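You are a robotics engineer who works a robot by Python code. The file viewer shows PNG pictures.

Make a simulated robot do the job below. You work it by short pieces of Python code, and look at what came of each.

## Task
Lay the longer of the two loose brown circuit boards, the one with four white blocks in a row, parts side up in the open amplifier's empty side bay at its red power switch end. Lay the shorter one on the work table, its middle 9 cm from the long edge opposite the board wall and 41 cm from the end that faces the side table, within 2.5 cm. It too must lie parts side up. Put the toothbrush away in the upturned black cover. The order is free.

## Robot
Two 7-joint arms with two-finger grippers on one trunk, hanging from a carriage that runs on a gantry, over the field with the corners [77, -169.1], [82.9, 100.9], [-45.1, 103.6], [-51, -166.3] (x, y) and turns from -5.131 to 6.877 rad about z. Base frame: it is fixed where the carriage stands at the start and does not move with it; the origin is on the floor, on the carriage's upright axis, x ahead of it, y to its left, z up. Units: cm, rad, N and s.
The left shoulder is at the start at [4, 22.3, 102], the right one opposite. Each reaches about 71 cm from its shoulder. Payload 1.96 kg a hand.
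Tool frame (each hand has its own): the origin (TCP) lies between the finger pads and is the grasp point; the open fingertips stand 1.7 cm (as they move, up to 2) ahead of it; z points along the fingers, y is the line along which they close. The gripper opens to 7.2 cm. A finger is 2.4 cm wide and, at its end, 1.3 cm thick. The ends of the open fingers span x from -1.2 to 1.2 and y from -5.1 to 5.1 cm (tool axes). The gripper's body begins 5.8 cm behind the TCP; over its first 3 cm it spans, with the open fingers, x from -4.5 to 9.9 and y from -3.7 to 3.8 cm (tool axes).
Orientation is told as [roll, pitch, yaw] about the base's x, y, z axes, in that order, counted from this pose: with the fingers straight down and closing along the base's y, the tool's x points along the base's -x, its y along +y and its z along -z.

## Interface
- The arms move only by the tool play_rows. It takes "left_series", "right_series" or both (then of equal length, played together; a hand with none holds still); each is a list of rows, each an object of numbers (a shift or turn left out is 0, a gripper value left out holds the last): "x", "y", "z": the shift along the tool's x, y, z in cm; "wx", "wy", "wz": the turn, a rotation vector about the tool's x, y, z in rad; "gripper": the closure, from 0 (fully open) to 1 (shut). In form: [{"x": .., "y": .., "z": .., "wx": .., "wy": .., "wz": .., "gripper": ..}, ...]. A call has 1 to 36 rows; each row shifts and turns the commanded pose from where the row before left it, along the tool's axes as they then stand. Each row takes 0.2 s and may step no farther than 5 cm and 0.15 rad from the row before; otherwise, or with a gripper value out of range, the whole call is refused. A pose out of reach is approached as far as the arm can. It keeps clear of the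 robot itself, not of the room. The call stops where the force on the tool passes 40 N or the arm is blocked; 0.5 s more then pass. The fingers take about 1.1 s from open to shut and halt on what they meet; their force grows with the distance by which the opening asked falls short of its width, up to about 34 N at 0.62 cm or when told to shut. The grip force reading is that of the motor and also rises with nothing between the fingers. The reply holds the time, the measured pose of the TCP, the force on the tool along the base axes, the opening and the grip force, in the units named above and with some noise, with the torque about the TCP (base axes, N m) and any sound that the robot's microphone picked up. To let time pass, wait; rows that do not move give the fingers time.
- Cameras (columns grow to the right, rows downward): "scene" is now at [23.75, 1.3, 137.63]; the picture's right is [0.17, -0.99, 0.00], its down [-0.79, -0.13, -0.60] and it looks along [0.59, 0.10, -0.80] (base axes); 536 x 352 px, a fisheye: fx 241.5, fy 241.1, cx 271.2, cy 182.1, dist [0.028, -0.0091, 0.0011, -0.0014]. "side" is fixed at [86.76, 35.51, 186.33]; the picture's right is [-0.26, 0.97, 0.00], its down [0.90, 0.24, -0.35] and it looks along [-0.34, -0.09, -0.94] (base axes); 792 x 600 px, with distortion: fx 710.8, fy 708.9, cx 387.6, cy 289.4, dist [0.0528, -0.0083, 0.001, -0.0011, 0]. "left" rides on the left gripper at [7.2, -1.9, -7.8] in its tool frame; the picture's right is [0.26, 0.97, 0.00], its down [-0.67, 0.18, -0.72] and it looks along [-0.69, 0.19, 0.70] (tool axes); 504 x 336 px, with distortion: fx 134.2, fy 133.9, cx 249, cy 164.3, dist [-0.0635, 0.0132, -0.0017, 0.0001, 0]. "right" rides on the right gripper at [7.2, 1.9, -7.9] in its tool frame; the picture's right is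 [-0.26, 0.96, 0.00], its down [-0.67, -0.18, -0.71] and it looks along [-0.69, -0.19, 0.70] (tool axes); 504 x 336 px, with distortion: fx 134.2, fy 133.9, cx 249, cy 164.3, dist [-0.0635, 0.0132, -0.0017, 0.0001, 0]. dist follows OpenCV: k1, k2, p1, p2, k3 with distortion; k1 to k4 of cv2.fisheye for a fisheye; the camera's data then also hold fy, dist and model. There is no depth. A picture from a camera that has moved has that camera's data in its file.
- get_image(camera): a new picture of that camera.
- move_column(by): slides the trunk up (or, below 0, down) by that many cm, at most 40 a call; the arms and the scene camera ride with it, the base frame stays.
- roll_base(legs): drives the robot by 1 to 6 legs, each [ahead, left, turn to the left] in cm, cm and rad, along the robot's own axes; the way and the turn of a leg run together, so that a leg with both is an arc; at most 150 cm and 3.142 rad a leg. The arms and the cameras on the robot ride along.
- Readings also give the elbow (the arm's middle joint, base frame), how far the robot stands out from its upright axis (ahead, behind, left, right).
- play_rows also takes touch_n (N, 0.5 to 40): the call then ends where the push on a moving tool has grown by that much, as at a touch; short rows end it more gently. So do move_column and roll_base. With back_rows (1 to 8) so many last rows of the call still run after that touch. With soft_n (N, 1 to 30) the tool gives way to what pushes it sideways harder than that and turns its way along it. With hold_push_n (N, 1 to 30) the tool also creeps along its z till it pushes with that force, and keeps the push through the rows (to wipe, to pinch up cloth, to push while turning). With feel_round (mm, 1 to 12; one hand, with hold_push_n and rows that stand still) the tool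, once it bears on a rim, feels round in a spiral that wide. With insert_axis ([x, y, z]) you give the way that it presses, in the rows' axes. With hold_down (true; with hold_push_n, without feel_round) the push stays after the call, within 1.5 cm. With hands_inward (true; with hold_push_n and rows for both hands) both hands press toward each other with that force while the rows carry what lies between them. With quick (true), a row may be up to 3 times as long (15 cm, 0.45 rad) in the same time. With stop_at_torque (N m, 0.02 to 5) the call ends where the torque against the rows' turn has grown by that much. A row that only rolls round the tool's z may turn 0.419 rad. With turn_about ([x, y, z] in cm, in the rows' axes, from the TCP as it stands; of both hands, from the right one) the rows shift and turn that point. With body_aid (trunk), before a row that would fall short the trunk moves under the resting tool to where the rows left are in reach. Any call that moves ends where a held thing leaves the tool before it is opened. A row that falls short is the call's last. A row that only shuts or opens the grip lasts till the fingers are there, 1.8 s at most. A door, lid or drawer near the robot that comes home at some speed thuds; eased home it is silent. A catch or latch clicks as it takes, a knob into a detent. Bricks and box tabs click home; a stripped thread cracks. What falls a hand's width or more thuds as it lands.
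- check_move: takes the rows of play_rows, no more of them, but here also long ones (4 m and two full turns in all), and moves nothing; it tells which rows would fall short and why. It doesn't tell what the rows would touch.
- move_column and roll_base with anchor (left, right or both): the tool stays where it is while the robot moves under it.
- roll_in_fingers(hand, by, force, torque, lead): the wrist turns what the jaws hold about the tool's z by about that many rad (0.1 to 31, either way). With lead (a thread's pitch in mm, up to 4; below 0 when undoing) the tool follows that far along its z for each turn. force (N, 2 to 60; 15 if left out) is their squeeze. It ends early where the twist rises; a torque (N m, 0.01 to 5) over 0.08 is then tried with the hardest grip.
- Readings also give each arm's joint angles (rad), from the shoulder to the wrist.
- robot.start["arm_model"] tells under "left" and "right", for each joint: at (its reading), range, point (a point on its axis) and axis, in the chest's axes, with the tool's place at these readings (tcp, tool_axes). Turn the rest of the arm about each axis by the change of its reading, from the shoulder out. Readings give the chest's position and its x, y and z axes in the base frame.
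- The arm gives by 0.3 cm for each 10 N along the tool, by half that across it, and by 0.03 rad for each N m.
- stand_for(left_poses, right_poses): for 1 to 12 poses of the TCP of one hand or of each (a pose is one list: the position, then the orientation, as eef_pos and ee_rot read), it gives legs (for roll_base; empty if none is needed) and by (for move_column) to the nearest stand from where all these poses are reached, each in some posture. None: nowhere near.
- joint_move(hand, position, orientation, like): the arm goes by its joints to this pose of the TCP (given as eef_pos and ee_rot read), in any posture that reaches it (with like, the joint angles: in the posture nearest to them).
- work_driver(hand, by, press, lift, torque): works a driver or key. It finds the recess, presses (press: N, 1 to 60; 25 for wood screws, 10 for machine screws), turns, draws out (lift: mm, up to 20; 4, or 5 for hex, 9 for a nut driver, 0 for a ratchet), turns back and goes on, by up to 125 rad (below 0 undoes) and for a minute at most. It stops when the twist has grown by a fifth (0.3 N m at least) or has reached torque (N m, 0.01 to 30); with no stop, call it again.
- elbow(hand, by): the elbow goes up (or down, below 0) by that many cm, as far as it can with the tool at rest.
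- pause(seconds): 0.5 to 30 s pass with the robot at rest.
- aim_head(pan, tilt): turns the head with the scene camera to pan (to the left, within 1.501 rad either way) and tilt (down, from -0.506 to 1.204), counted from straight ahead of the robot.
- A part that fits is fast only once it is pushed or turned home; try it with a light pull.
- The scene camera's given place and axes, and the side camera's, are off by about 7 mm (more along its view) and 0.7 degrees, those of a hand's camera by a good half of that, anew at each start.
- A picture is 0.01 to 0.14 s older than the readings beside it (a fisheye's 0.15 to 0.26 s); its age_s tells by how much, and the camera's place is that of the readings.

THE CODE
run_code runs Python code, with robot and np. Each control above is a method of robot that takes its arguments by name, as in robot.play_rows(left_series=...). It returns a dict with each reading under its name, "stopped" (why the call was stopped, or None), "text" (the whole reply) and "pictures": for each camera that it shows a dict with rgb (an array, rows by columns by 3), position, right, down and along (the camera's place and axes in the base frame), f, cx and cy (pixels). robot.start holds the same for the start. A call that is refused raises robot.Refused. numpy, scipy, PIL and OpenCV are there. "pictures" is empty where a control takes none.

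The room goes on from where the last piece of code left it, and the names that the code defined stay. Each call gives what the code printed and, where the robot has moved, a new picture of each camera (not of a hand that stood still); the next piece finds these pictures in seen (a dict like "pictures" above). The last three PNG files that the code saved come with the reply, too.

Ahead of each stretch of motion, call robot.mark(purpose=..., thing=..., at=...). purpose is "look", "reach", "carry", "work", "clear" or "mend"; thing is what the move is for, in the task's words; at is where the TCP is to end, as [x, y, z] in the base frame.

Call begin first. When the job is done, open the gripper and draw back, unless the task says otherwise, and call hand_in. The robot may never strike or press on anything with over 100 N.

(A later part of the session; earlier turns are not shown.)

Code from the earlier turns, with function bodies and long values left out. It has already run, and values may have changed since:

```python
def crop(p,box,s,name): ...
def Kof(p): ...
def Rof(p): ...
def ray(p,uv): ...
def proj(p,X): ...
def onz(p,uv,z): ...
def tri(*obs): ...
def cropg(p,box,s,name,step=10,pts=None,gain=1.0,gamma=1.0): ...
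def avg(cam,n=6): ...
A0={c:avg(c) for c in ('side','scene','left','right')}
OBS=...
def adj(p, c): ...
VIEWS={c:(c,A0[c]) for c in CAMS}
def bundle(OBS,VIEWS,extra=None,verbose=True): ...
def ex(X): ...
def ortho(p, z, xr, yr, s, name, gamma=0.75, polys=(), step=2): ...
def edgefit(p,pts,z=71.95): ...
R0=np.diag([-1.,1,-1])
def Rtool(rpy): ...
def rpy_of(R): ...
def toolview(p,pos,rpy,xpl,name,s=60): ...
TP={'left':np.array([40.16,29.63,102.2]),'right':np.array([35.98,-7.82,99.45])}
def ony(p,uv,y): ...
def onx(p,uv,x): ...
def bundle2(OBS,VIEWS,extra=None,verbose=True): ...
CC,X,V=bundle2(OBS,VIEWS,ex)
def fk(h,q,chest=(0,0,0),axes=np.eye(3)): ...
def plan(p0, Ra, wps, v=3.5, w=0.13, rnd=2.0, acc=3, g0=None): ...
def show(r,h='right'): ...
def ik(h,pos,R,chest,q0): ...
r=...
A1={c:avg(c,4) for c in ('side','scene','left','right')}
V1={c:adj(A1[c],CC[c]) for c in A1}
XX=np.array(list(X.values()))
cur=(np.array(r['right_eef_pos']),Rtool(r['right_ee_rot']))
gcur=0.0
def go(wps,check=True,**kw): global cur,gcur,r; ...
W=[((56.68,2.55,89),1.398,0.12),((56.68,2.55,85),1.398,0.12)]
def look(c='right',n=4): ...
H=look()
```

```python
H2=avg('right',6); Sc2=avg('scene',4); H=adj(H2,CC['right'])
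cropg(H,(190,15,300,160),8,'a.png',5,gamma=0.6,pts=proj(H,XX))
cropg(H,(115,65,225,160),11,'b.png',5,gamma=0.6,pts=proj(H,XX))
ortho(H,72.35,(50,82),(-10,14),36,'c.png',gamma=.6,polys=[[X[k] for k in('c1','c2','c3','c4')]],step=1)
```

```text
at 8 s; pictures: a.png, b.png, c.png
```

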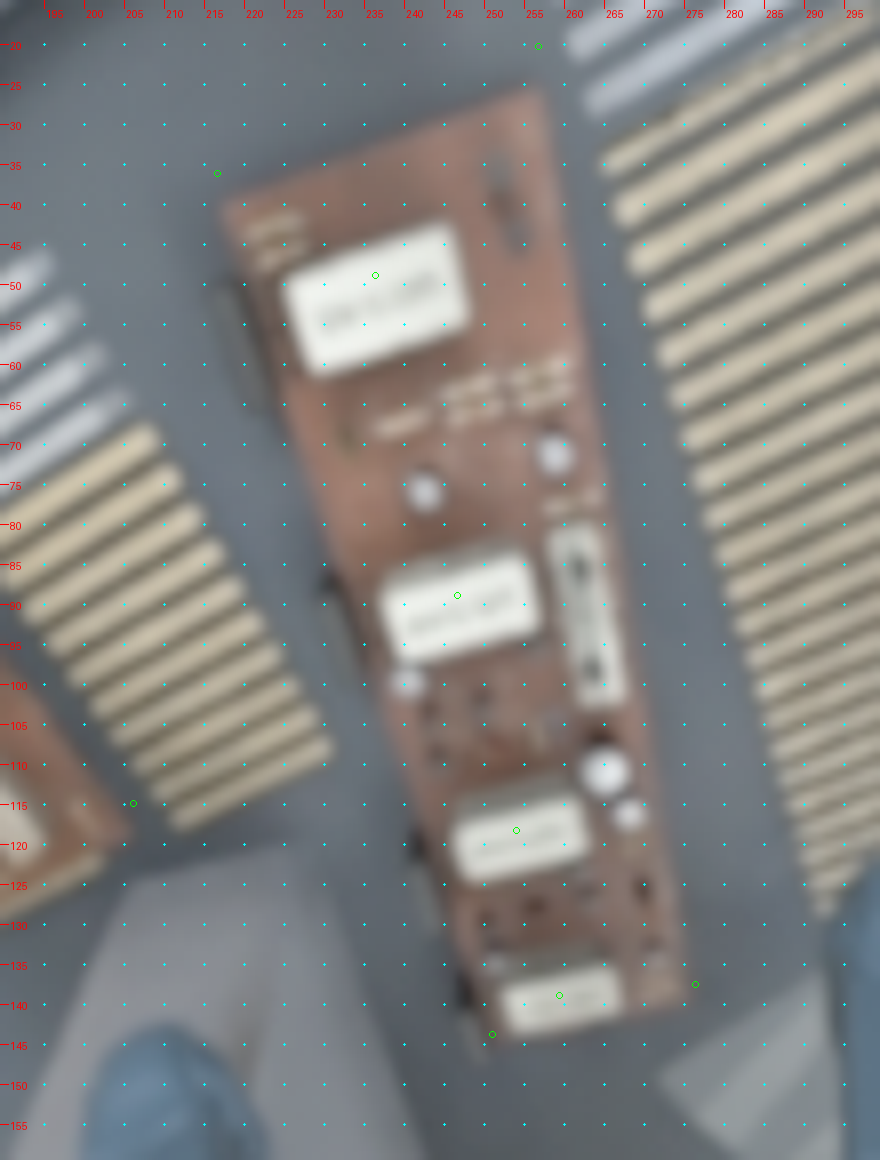

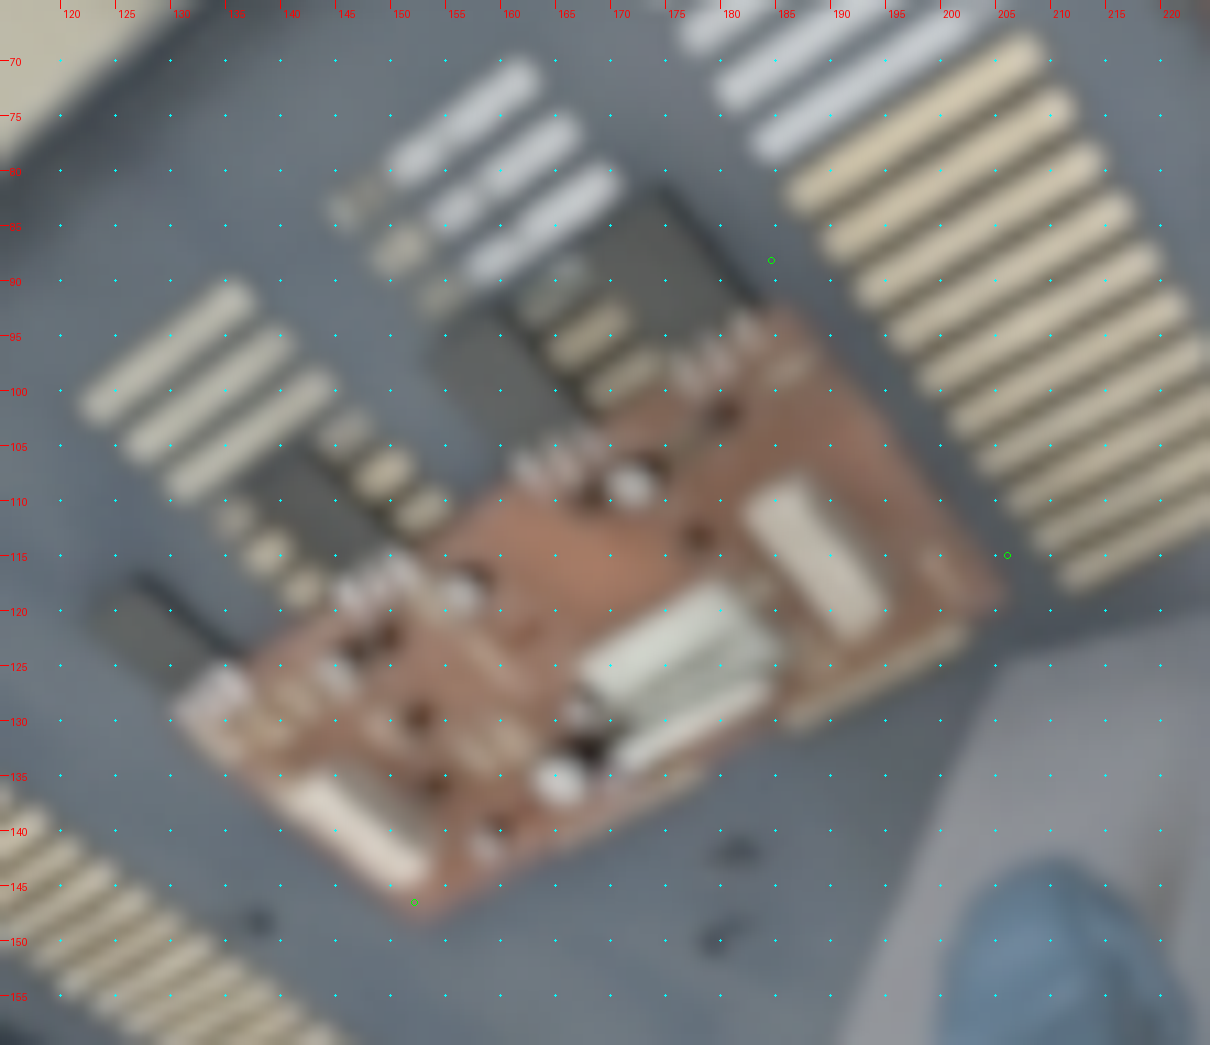

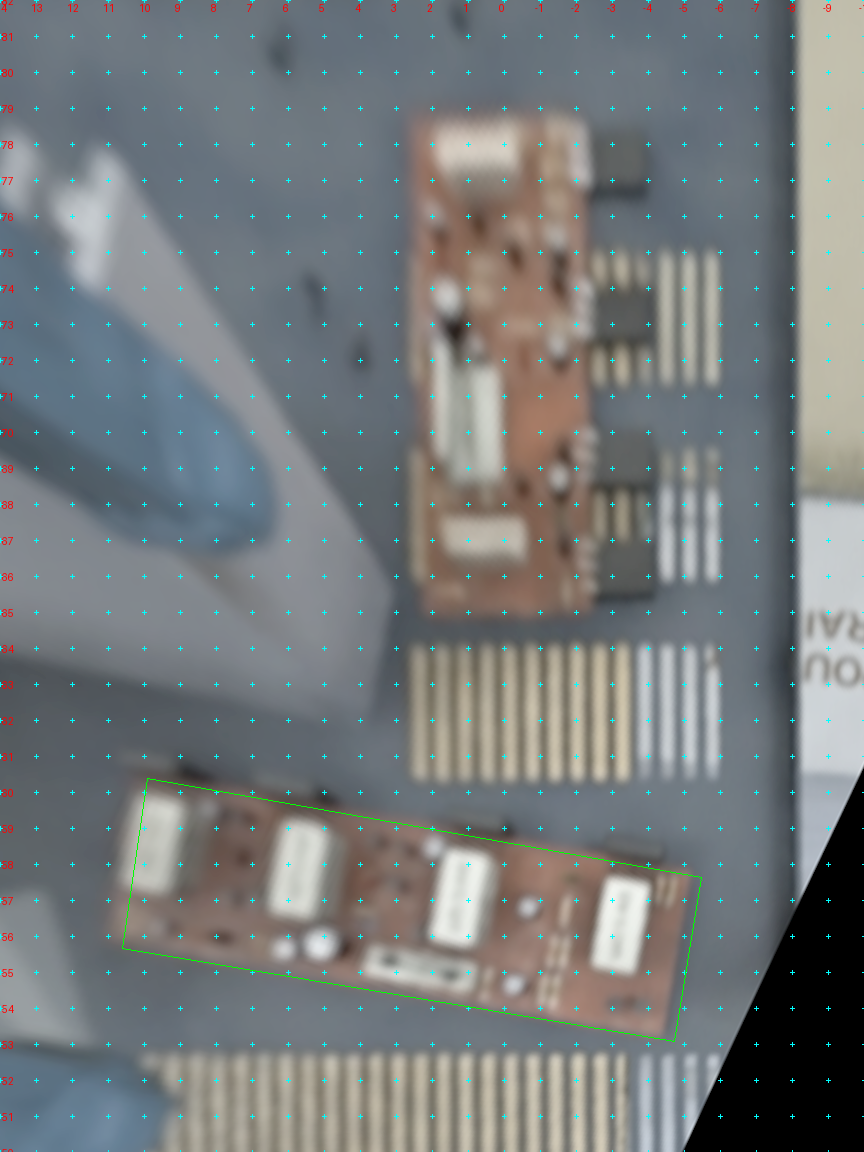

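```python
VIEWS.update(r1=('right',A1['right']),r2=('right',H2),sc1=('scene',A1['scene']),l1=('left',A1['left']))
def addobs(v,d):
    for k,uv in d.items(): OBS.setdefault(k,{})[v]=uv
addobs('r2',{'c1':(257.7,25),'c2':(276,139.6),'c3':(250.3,145.8),'c4':(216.3,40),'b1':(236.5,52),'b2':(246.8,90.6),'b3':(254.5,119.3),'b4':(259.6,139.5),'s1':(185.7,91.5),'s2':(206.3,118.5),'s3':(152.3,149),'cov_nb+':(329.5,164),'cov_nt+':(361.5,222.5)})
addobs('r1',{'c1':(118,66),'c2':(184,55.7),'c3':(192.3,80.8),'c4':(132,89),'b1':(128.3,80.5),'b2':(145.3,78.2),'b3':(162.5,75.7),'b4':(179,73.3),'hs_nt-':(153,112),'hs_nt+':(243.3,106),'bolt':(384.8,75.8),'cov_ft+':(275.3,185),'amp_rt':(295,176.7)})
addobs('sc1',{'c1':(374.3,203),'c2':(323.5,217),'c3':(318.2,199.7),'b1':(367.7,193.5),'b2':(354.3,197),'b3':(340.3,200.5),'b4':(327.2,203.8),'bolt':(169.8,221.8),'conn':(201,179),'bit':(294,293),'speck':(231,313.6),'tb_j':(326.5,293.3),'tb_e':(293.5,304.7),'tcorner':(401.7,275),'amp_rt':(213,125),'amp_ft':(259.5,251)})
addobs('l1',{'bolt':(177.3,64.3),'conn':(133.5,92.3),'cov_ft+':(82,144.8)})
CC,X,V=bundle2(OBS,VIEWS,ex); XX=np.array(list(X.values()))
cL=np.mean([X[k] for k in('c1','c2','c3','c4')],0); d=X['c2']-X['c1']+X['c3']-X['c4']; print(cL,np.arctan2(d[1],d[0]),np.linalg.norm(d)/2,np.linalg.norm(X['c4']-X['c1']),np.linalg.norm(X['c3']-X['c2']))
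```

```text
[[ 0.93  2.54 -5.01]
 [ 1.05  4.45  1.58]
 [ 0.88  5.13  0.88]
 [ 2.05  3.64 -5.89]] 56.13951904832434
side [-0.16 -0.14  0.56] [ 0.41 -0.1   0.09]
scene [-0.18  0.31  1.56] [-0.65  0.32 -0.28]
left [-0.25 -0.27  0.03] [-0.28  0.25  0.19]
right [-0.48  0.35  0.13] [-0.23  0.02 -0.05]
tcorner [31.13 -3.13 71.8 ] {'side': 0.3, 'scene': 0.4, 'right': 0.3, 'sc1': 0.2}
bit [40.49 25.7  72.04] {'side': 0.3, 'scene': 0.4, 'left': 0.2, 'right': 0.2, 'sc1': 0.3}
cov_nb+ [46.37 23.92 71.85] {'side': 1.0, 'scene': 0.1, 'left': 0.9, 'right': 0.9, 'r2': 2.1}
cov_nt+ [46.35 24.05 84.86] {'side': 0.5, 'scene': 0.2, 'left': 1.0, 'r2': 0.5}
cov_nt- [46.44 -8.17 84.83] {'side': 0.1, 'scene': 0.4, 'right': 0.2}
cov_nb- [46.68 -7.77 71.78] {'scene': 1.9, 'right': 1.6}
cov_ft- [89.04 -7.9  84.83] {'side': 0.2, 'scene': 0.5, 'left': 0.4}
cov_ft+ [88.96 24.06 84.77] {'scene': 0.5, 'right': 0.3, 'r1': 0.7, 'l1': 0.2}
hs_nt- [61.78  3.96 82.73] {'side': 0.4, 'scene': 0.4, 'left': 0.7, 'r1': 0.3}
hs_nt+ [65.45 20.94 82.63] {'side': 0.3, 'scene': 0.6, 'right': 0.4, 'r1': 0.9}
tb_j [37.1  18.35 72.55] {'side': 0.5, 'scene': 0.3, 'left': 0.3, 'right': 0.3, 'sc1': 0.2}
tb_e [37.87 27.07 72.38] {'side': 0.3, 'scene': 0.1, 'left': 0.4, 'right': 0.3, 'sc1': 0.3}
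bolt [67.28 47.22 80.  ] {'side': 0.7, 'scene': 0.2, 'left': 0.9, 'right': 0.5, 'r1': 0.2, 'sc1': 0.5, 'l1': 0.1}
conn [75.34 36.73 78.63] {'side': 0.3, 'scene': 0.5, 'left': 0.2, 'right': 0.4, 'sc1': 0.1, 'l1': 0.4}
speck [41.42 42.35 71.9 ] {'side': 0.1, 'scene': 0.4, 'left': 0.3, 'sc1': 0.3}
b1 [56.08 -3.32 74.21] {'side': 0.1, 'scene': 0.1, 'r2': 0.1, 'r1': 0.2, 'sc1': 0.0}
b2 [56.8   0.77 74.15] {'side': 0.1, 'scene': 0.3, 'r2': 0.1, 'r1': 0.0, 'sc1': 0.2}
b3 [57.51  4.87 74.14] {'side': 0.0, 'scene': 0.4, 'r2': 0.2, 'r1': 0.2, 'sc1': 0.3}
b4 [58.16  8.63 74.1 ] {'side': 0.1, 'scene': 0.4, 'r2': 0.2, 'r1': 0.2, 'sc1': 0.2}
c1 [53.12 -4.38 72.7 ] {'side': 0.3, 'scene': 0.6, 'left': 0.2, 'r2': 0.4, 'r1': 0.3, 'sc1': 0.8}
c2 [55.7  10.81 72.67] {'side': 0.2, 'scene': 0.1, 'left': 0.6, 'r2': 0.4, 'r1': 0.4, 'sc1': 0.9}
c3 [60.42 10.09 72.8 ] {'side': 0.3, 'left': 0.5, 'r2': 0.7, 'r1': 0.2, 'sc1': 0.5}
c4 [57.73 -5.18 72.85] {'side': 0.4, 'scene': 0.3, 'r2': 0.2, 'r1': 0.3}
s1 [64.84 -2.49 72.6 ] {'side': 0.3, 'scene': 0.4, 'r2': 0.3}
s2 [64.67  2.13 72.63] {'side': 0.5, 'scene': 1.0, 'r2': 0.2}
s3 [78.22  2.57 72.81] {'side': 0.0, 'scene': 0.4, 'r2': 0.2}
amp_rt [84.02 29.12 86.49] {'side': 0.8, 'scene': 0.7, 'right': 1.6, 'r1': 0.1, 'sc1': 0.2}
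amp_ft [52.66 29.39 86.8 ] {'side': 0.4, 'left': 0.5, 'scene': 0.9, 'sc1': 0.2}
[56.74  2.84 72.75] 1.3997113567364312 15.457261535309817 4.680915329165409 4.776719617790563
at 8 s; pictures: none, as the robot has not moved
```

```python
robot.mark(purpose='reach',thing='longer circuit board',at=[56.74,2.82,74.0])
go([((56.74,2.85,83),1.40),((56.74,2.85,75.3),1.40)],check=False,v=2.5,acc=2,rnd=1)
if r['stopped'] is None:
    go([((56.74,2.85,73.8),1.40)],check=False,v=0.3,acc=0,touch_n=3,tail=2)
H=look(); cropg(H,(130,20,400,260),4.5,'a.png',10,gamma=0.6,pts=proj(H,XX))
```

```text
stopped None t 9.3
{'eef_pos': [56.56, 2.79, 74.98], 'ee_rot': [0.001, -0.002, 1.398], 'ft_force': [0.5, 0.0, -0.2], 'moment': [0.02, -0.02, -0.01], 'finger_gap': 6.27, 'grip_force': 0.0, 'joint angles': [2.417, 0.436, 0.031, 2.244, 0.346, -0.126, -1.716], 'elbow': [48.7, -1.92, 117.93], "joints allow a turn about the tool's z of": [4.887, -1.396]}
{'trunk travel left (down, up)': [-34.3, 49.7], 'robot x, y, heading': [27.16, 30.86, 0.004], 'stands out': [44.6, 9.4, 34.8, 39.6], 'chest position': [26.86, 30.96, 102.12], 'head pan, tilt': [-0.4, 1.201]}
stopped stopped in row 7 (right hand): the force on the tool changed by as much as was asked; the commanded pose now lies on the row's line, as far along as the tool got t 11.2
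{'eef_pos': [56.81, 2.72, 74.1], 'ee_rot': [0.0, -0.002, 1.4], 'ft_force': [-0.5, 0.3, 0.8], 'moment': [0.05, 0.0, 0.0], 'finger_gap': 6.27, 'grip_force': 0.0, 'joint angles': [2.374, 0.438, 0.035, 2.227, 0.335, -0.101, -1.719], 'elbow': [49.59, -2.23, 117.28], "joints allow a turn about the tool's z of": [4.887, -1.396]}
{'trunk travel left (down, up)': [-34.4, 49.6], 'robot x, y, heading': [27.16, 30.86, 0.004], 'stands out': [44.6, 9.4, 34.8, 39.7], 'chest position': [26.87, 30.95, 102.11], 'head pan, tilt': [-0.4, 1.201], 'stopped in row 7 (right hand)': "the force on the tool changed by as much as was asked; the commanded pose now lies on the row's line, as far along as the tool got"}
at 11 s; pictures: scene, right, side, a.png
```

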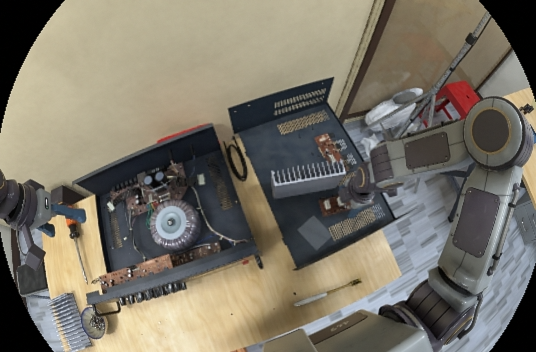

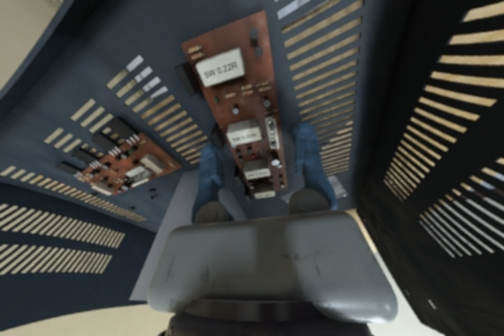

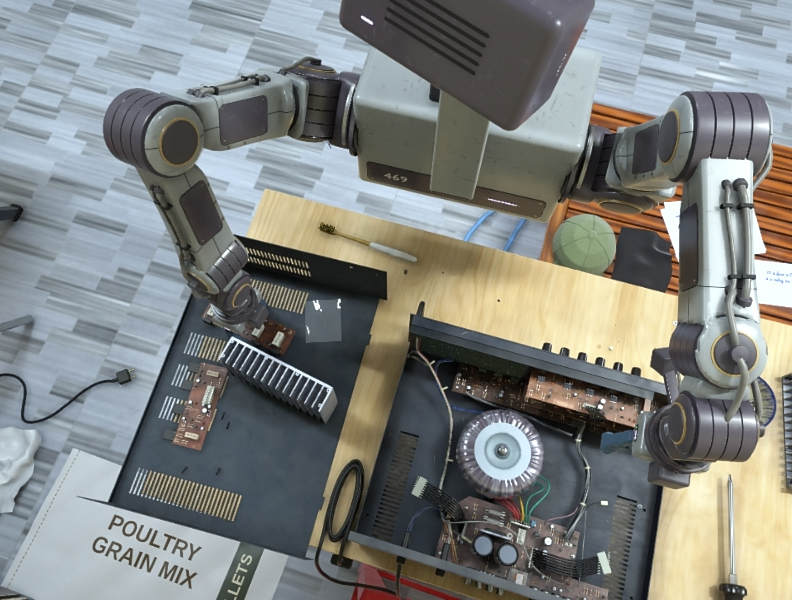

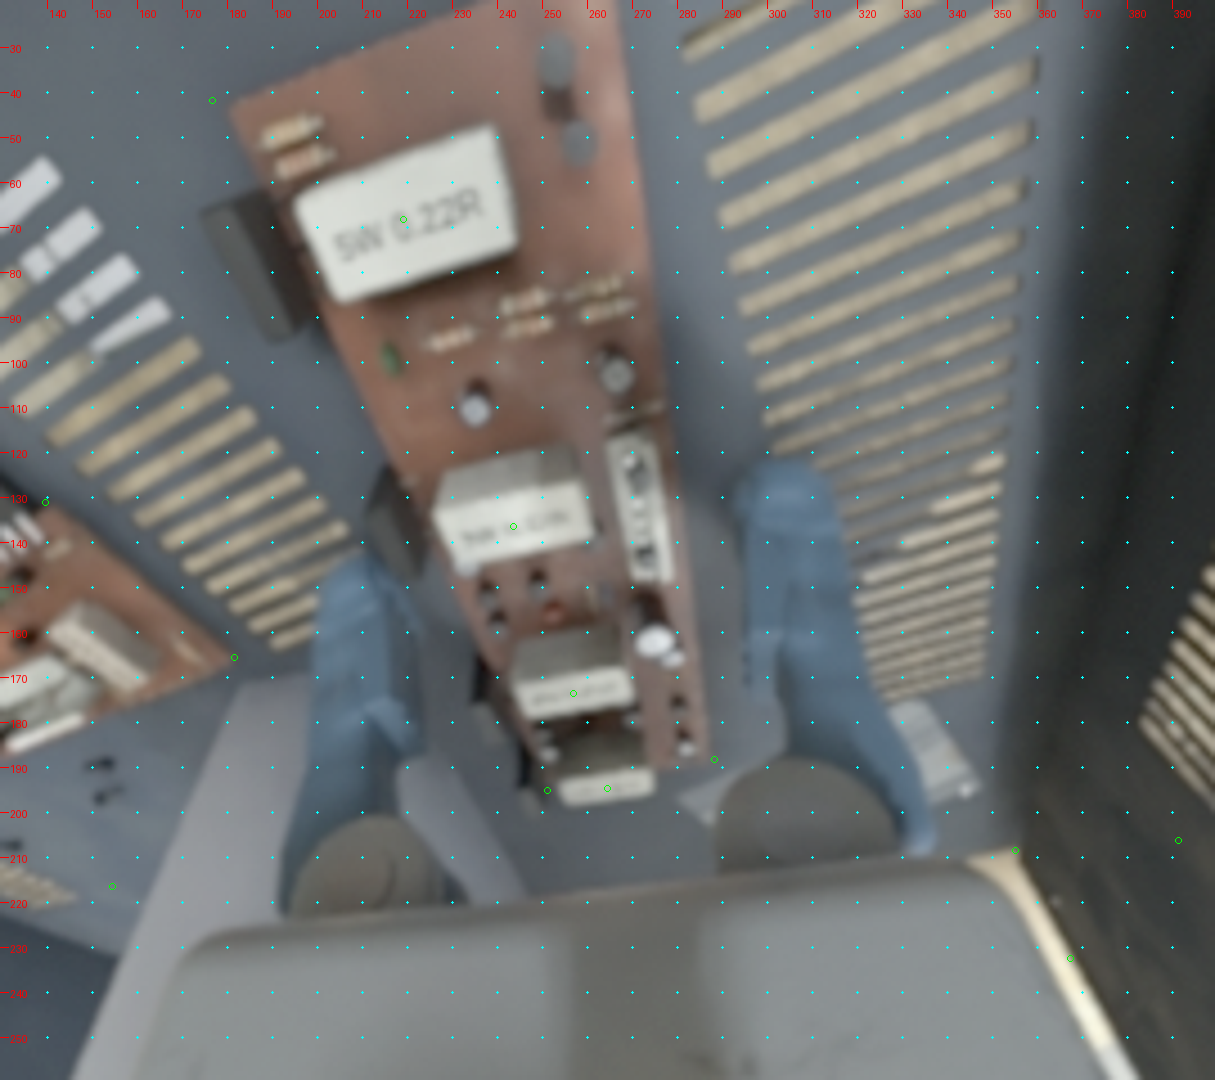

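```python
r=robot.play_rows(right_series=[{'gripper':0.3},{'gripper':0.44},{'x':0.},{'x':0.}]); gcur=0.44; show(r)
H=look(); cropg(H,(130,0,400,260),4.5,'a.png',10,gamma=0.6,pts=proj(H,XX)); Hg=H
```

```text
stopped None t 12.8
{'eef_pos': [56.72, 2.76, 74.49], 'ee_rot': [0.0, -0.002, 1.4], 'ft_force': [-1.1, 1.7, 11.3], 'mean force': [-0.52, 0.19, 5.97], 'moment': [0.02, 0.06, 0.01], 'finger_gap': 4.03, 'grip_force': 2.9, 'joint angles': [2.388, 0.436, 0.033, 2.229, 0.339, -0.112, -1.717], 'elbow': [49.27, -1.91, 117.13], "joints allow a turn about the tool's z of": [4.887, -1.396]}
{'trunk travel left (down, up)': [-34.4, 49.6], 'robot x, y, heading': [27.16, 30.86, 0.004], 'stands out': [44.7, 9.4, 34.8, 39.7], 'chest position': [26.88, 30.93, 102.13], 'head pan, tilt': [-0.4, 1.201]}
at 13 s; pictures: scene, right, side, a.png
```

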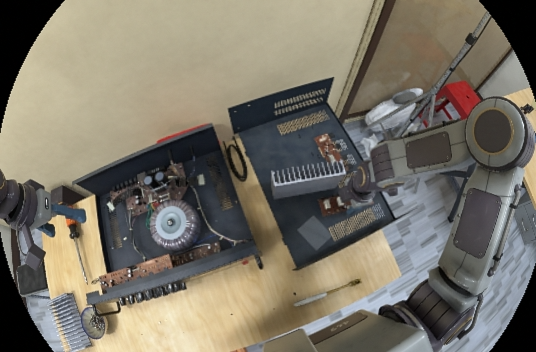

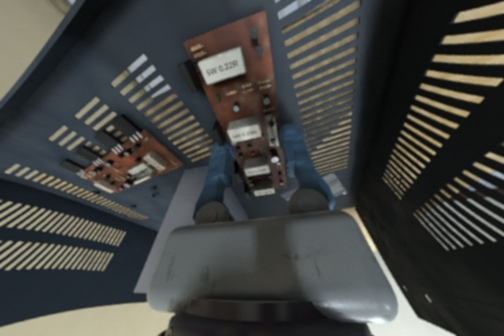

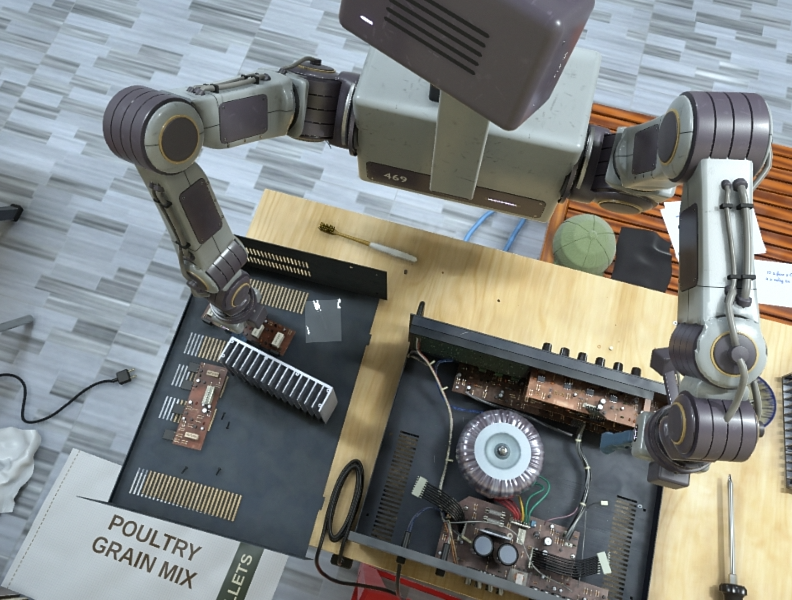

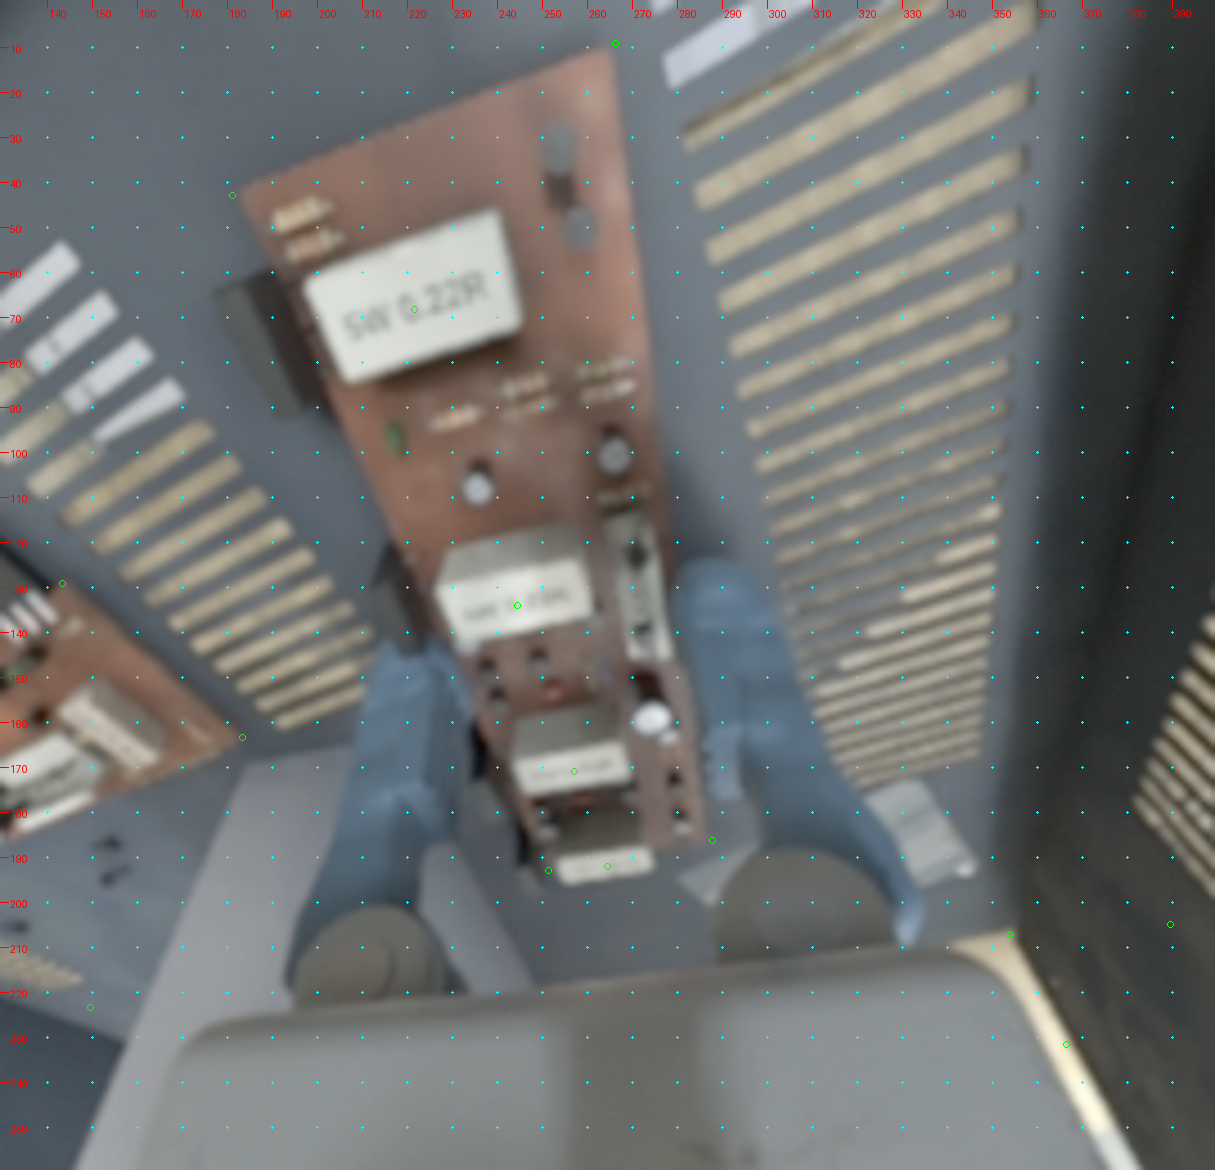

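```python
def tcp_from_cam(p):
    # nominal tool pose from an uncorrected right-camera record
    Rc=R0.T@Rof(A0['right']); tc=(A0['right']['position']-TP['right'])@R0
    R=Rof(p)@Rc.T; return np.array(p['position'])-R@tc,R
def camtool(rgb):
    q=dict(V['right']); q['rgb']=rgb; return q
Hraw=avg('right',6); pT,RT=tcp_from_cam(Hraw); print(pT,rpy_of(RT))
toolview(camtool(Hraw['rgb']),TP['right'],[0,0,0],0.9,'a.png',90)
toolview(camtool(A0['right']['rgb']),TP['right'],[0,0,0],0.9,'b.png',90)
H=adj(Hraw,CC['right'])
for n,uv in (('c1',(265.3,10)),('c4',(182.3,42)),('c2',(286.5,187))):
    t=tri((H,uv),(V['r2'],OBS[n]['r2']),(V['side'],OBS[n]['side']),(V['r1'],OBS[n]['r1'])); print(n,t,(t[0]-pT)@RT)
cropg(avg('scene',4),(305,170,385,225),14,'c.png',5,gamma=.6)
```

```text
[56.81  2.8  74.42] [-0.   0.   1.4]
c1 (array([53.15, -4.38, 72.7 ]), [0.03, 0.06, 0.05, 0.03]) [7.7  2.39 1.72]
c4 (array([57.71, -5.18, 72.81]), [0.05, 0.05, 0.06, 0.05]) [ 7.71 -2.24  1.61]
c2 (array([55.78, 10.82, 72.73]), [0.11, 0.02, 0.08, 0.01]) [-7.73  2.37  1.69]
at 13 s; pictures: a.png, b.png, c.png
```

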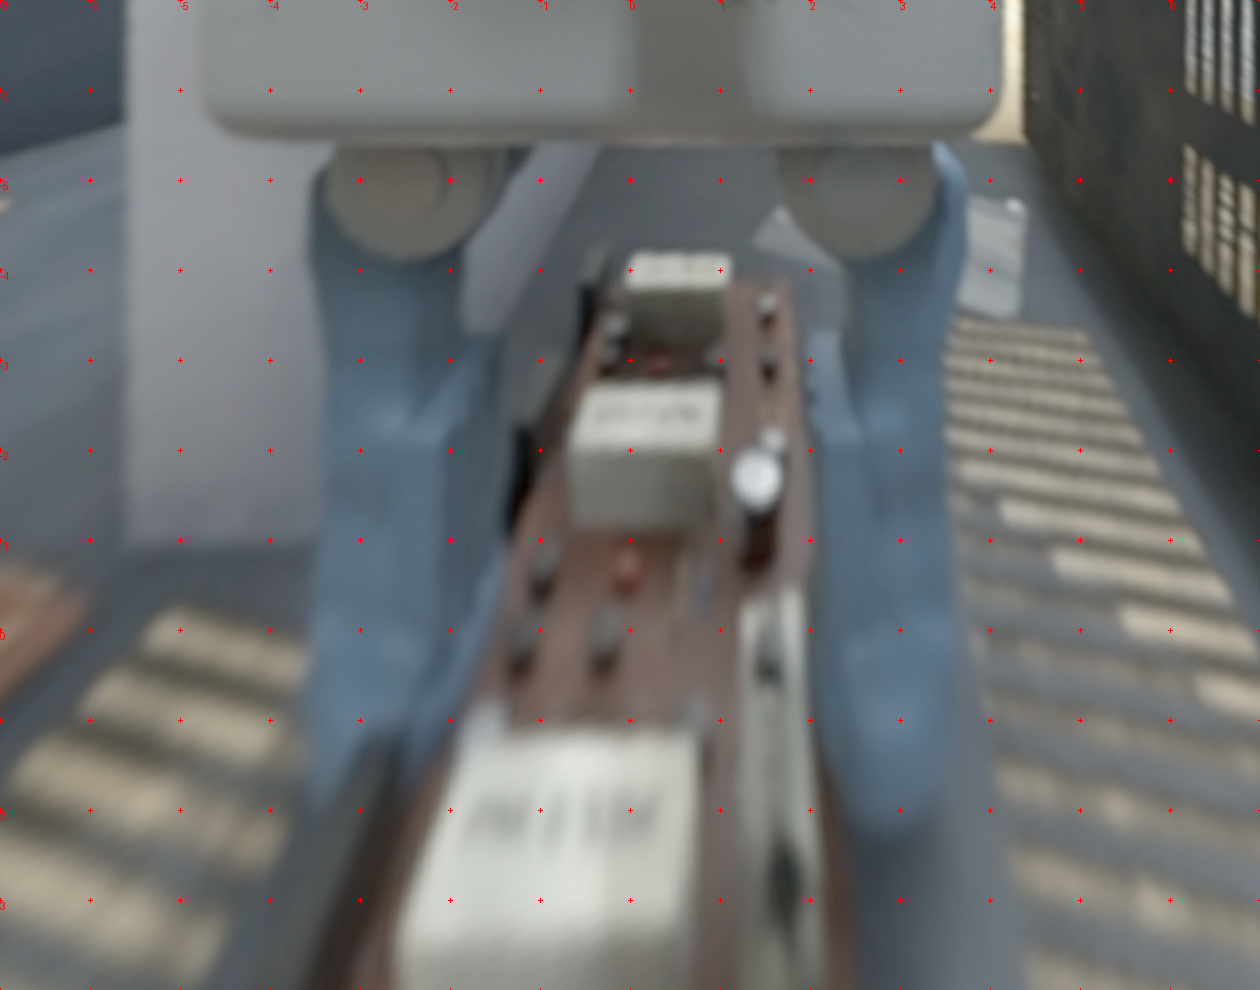

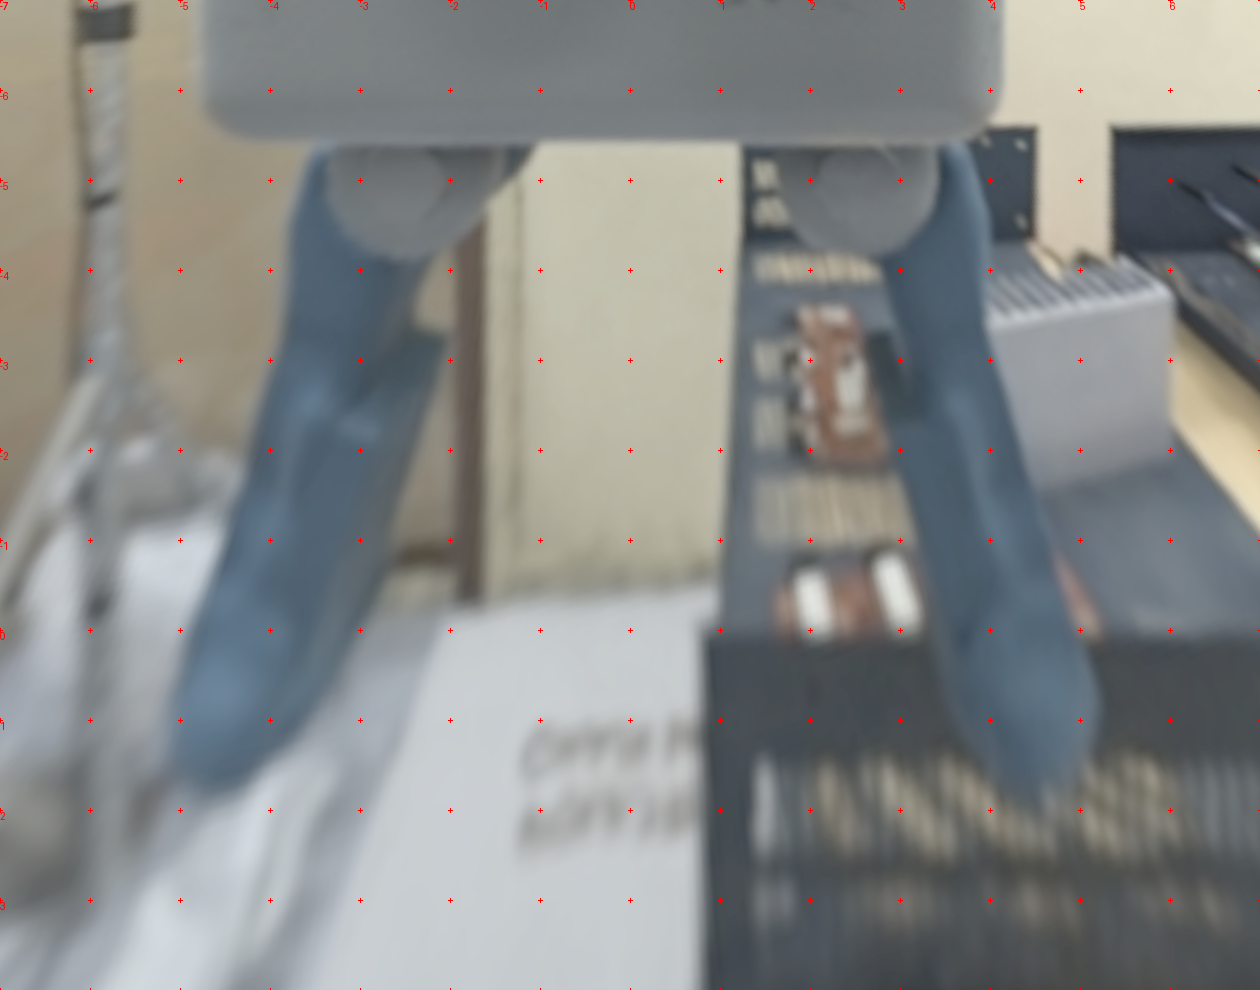

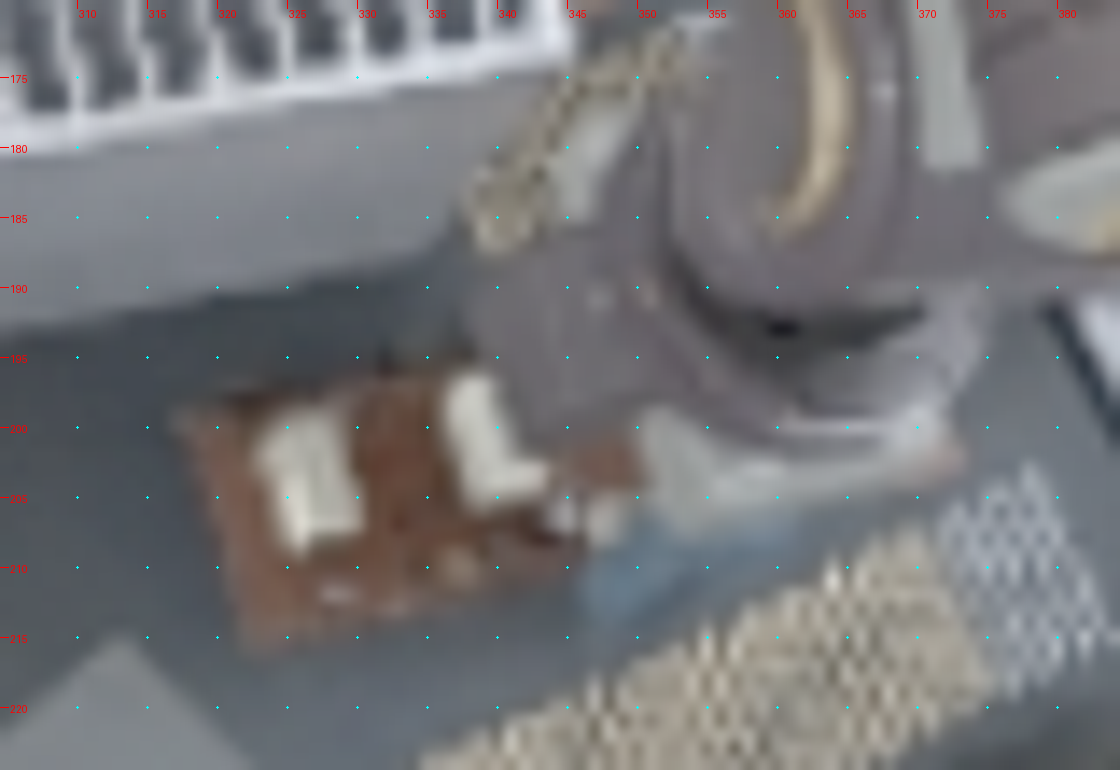

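```python
r=robot.play_rows(right_series=[{'gripper':0.51},{'x':0.},{'x':0.}]); gcur=0.51; show(r)
Hraw=avg('right',6); pT,RT=tcp_from_cam(Hraw); print(pT,rpy_of(RT))
toolview(camtool(Hraw['rgb']),TP['right'],[0,0,0],0.9,'a.png',90)
```

```text
stopped None t 13.9
{'eef_pos': [56.65, 2.68, 74.46], 'ee_rot': [-0.009, -0.004, 1.4], 'ft_force': [-3.4, 1.6, 15.6], 'mean force': [-2.66, 0.88, 13.48], 'moment': [0.0, -0.27, -0.01], 'finger_gap': 3.52, 'grip_force': 9.0, 'joint angles': [2.395, 0.438, 0.031, 2.241, 0.339, -0.099, -1.717], 'elbow': [48.97, -2.24, 117.47], "joints allow a turn about the tool's z of": [4.887, -1.396]}
{'trunk travel left (down, up)': [-34.4, 49.6], 'robot x, y, heading': [27.16, 30.86, 0.004], 'stands out': [44.6, 9.4, 34.8, 39.7], 'chest position': [26.86, 30.91, 102.12], 'head pan, tilt': [-0.4, 1.201]}
[56.74  2.91 74.53] [-0.01 -0.    1.4 ]
at 14 s; pictures: scene, right, side, a.png
```

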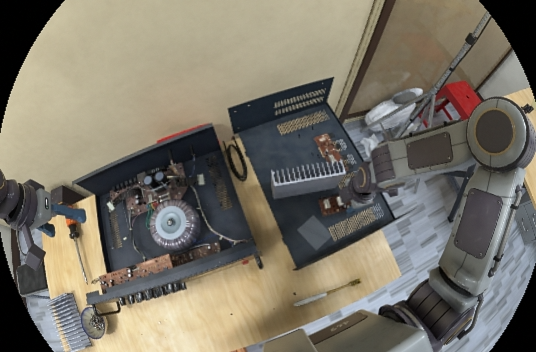

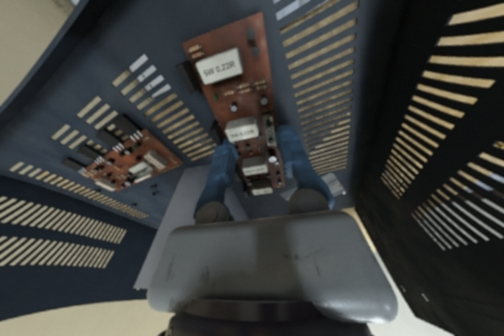

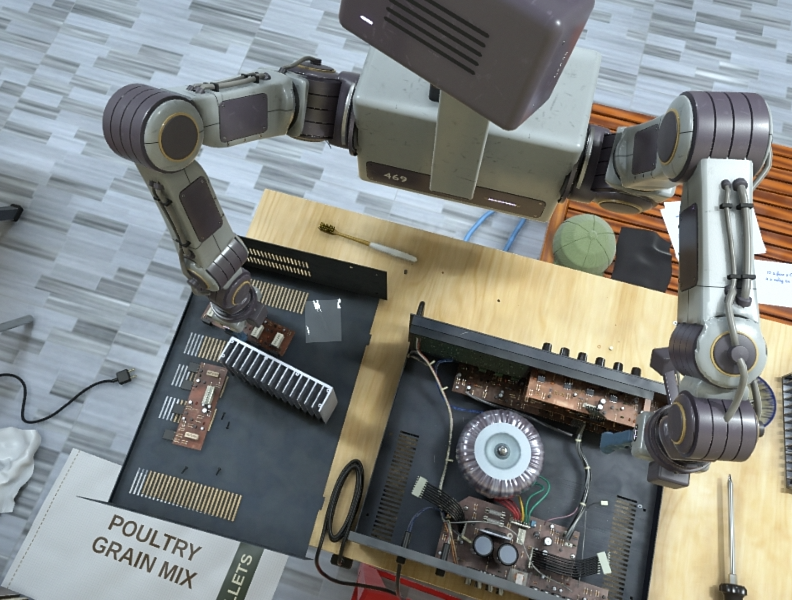

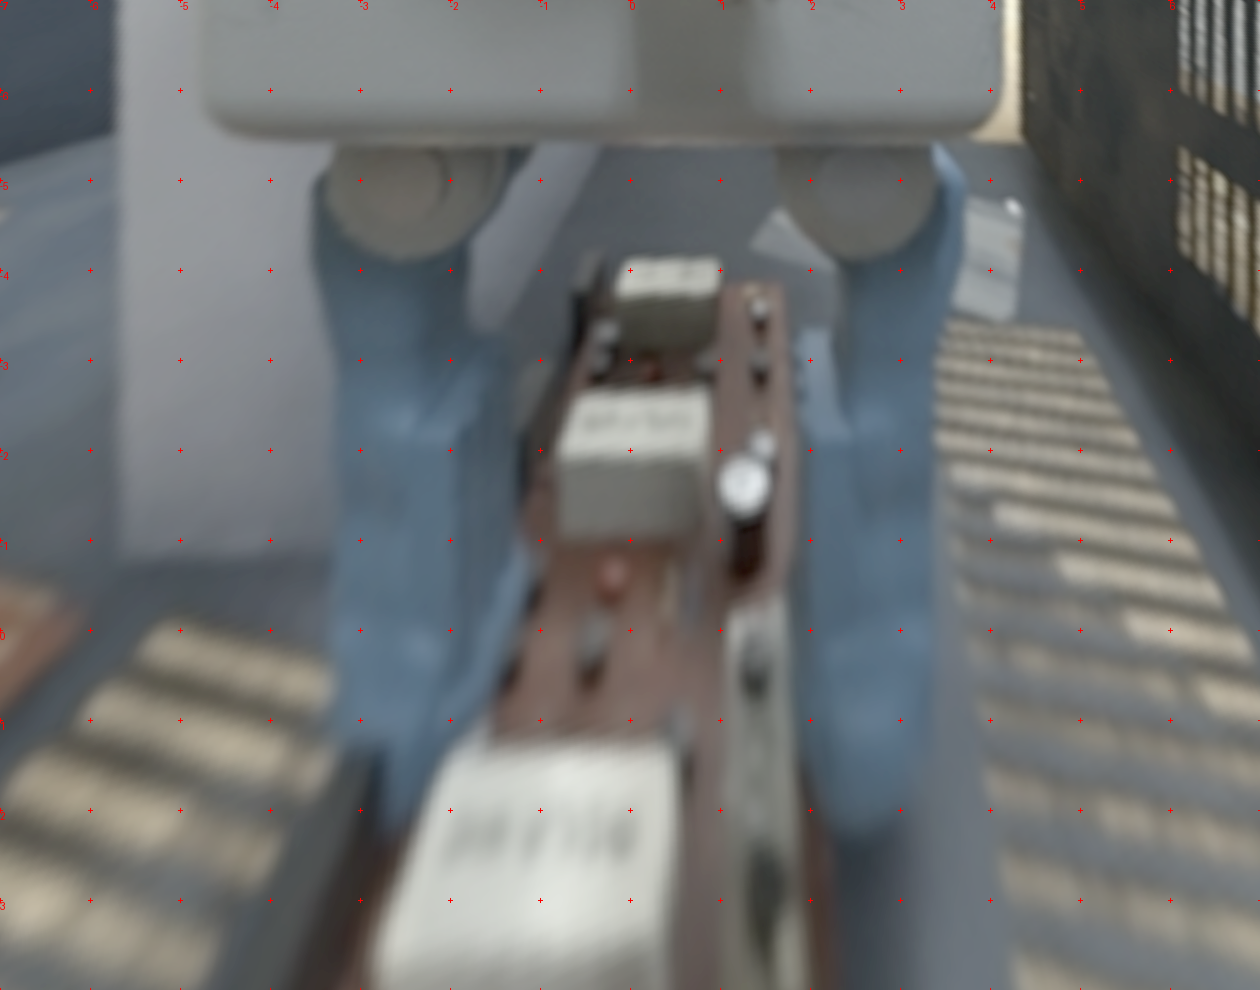

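```python
pg,Rg=np.array([56.81,2.8,74.42]),Rtool([0,0,1.4])
for n,a,b,c in (('capA',(235.7,108.4),(242.6,76.1),(226,316.7)),('capB',(265.9,100.6),(258.9,71.3),(232.3,306)),('big',(274.4,159),(265.1,111),(258.1,318)),('small',(278.2,163.3),(268.1,116.3),(265.7,320.3)),('fuse',(270.8,131),(263,91.5),(246.8,312.2)),('tr1',(186.5,78.5),(219.5,58),(206.5,320.3)),('tr2',(217.5,137),(232.5,94),(228.7,330.2)),('tr3',(239.5,179),(242.3,127),(255.5,342.3)),('b2',(244.5,134.3),(246.8,90.6),(234.3,318.4)),('b3',(256.3,171.3),(254.5,119.3),(256.6,328.6))):
    t=tri((Hg,a),(V['r2'],b),(V['side'],c)); print(n,t,(t[0]-pg)@Rg)
print('hs',(X['hs_nt-']-pg)@Rg,(X['hs_nt+']-pg)@Rg)
for n,a,b in (('hs_b',(184,169.5),(206,124.3)),('vent',(191.5,161),(211.3,117.7))):
    t=tri((Hg,a),(V['r2'],b)); print(n,t,(t[0]-pg)@Rg)
H=adj(Hraw,CC['right'])
cropg(H,(165,0,315,205),6.5,'a.png',10,gamma=0.55)
ortho(H,74.1,(50,66),(-7,13),55,'b.png',gamma=.55,step=1)
```

```text
capA (array([56.65, -0.87, 73.45]), [0.03, 0.05, 0.03]) [ 3.64 -0.47  0.97]
capB (array([54.61, -0.5 , 73.47]), [0.04, 0.05, 0.01]) [3.63 1.61 0.95]
big (array([55.63,  4.43, 73.81]), [0.04, 0.03, 0.02]) [-1.41  1.44  0.61]
small (array([55.55,  5.64, 73.3 ]), [0.04, 0.04, 0.02]) [-2.58  1.72  1.12]
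fuse (array([55.01,  2.05, 73.1 ]), [0.11, 0.03, 0.08]) [1.05 1.65 1.32]
tr1 (array([58.19, -3.68, 73.81]), [0.07, 0.05, 0.03]) [ 6.15 -2.46  0.61]
tr2 (array([58.85,  0.41, 73.72]), [0.09, 0.08, 0.02]) [ 2.01 -2.42  0.7 ]
tr3 (array([59.73,  5.41, 73.94]), [0.07, 0.07, 0.01]) [-3.07 -2.43  0.48]
b2 (array([56.79,  0.76, 74.18]), [0.01, 0.01, 0.01]) [ 2.01 -0.33  0.24]
b3 (array([57.53,  4.86, 74.15]), [0.06, 0.04, 0.02]) [-2.15 -0.36  0.27]
hs [-1.99 -4.7  -8.31] [-19.34  -5.43  -8.21]
hs_b (array([65.46,  3.  , 72.52]), [0.03, 0.03]) [-1.67 -8.49  1.9 ]
vent (array([64.14,  2.56, 72.12]), [0.01, 0.01]) [-1.01 -7.26  2.3 ]
at 14 s; pictures: a.png, b.png
```

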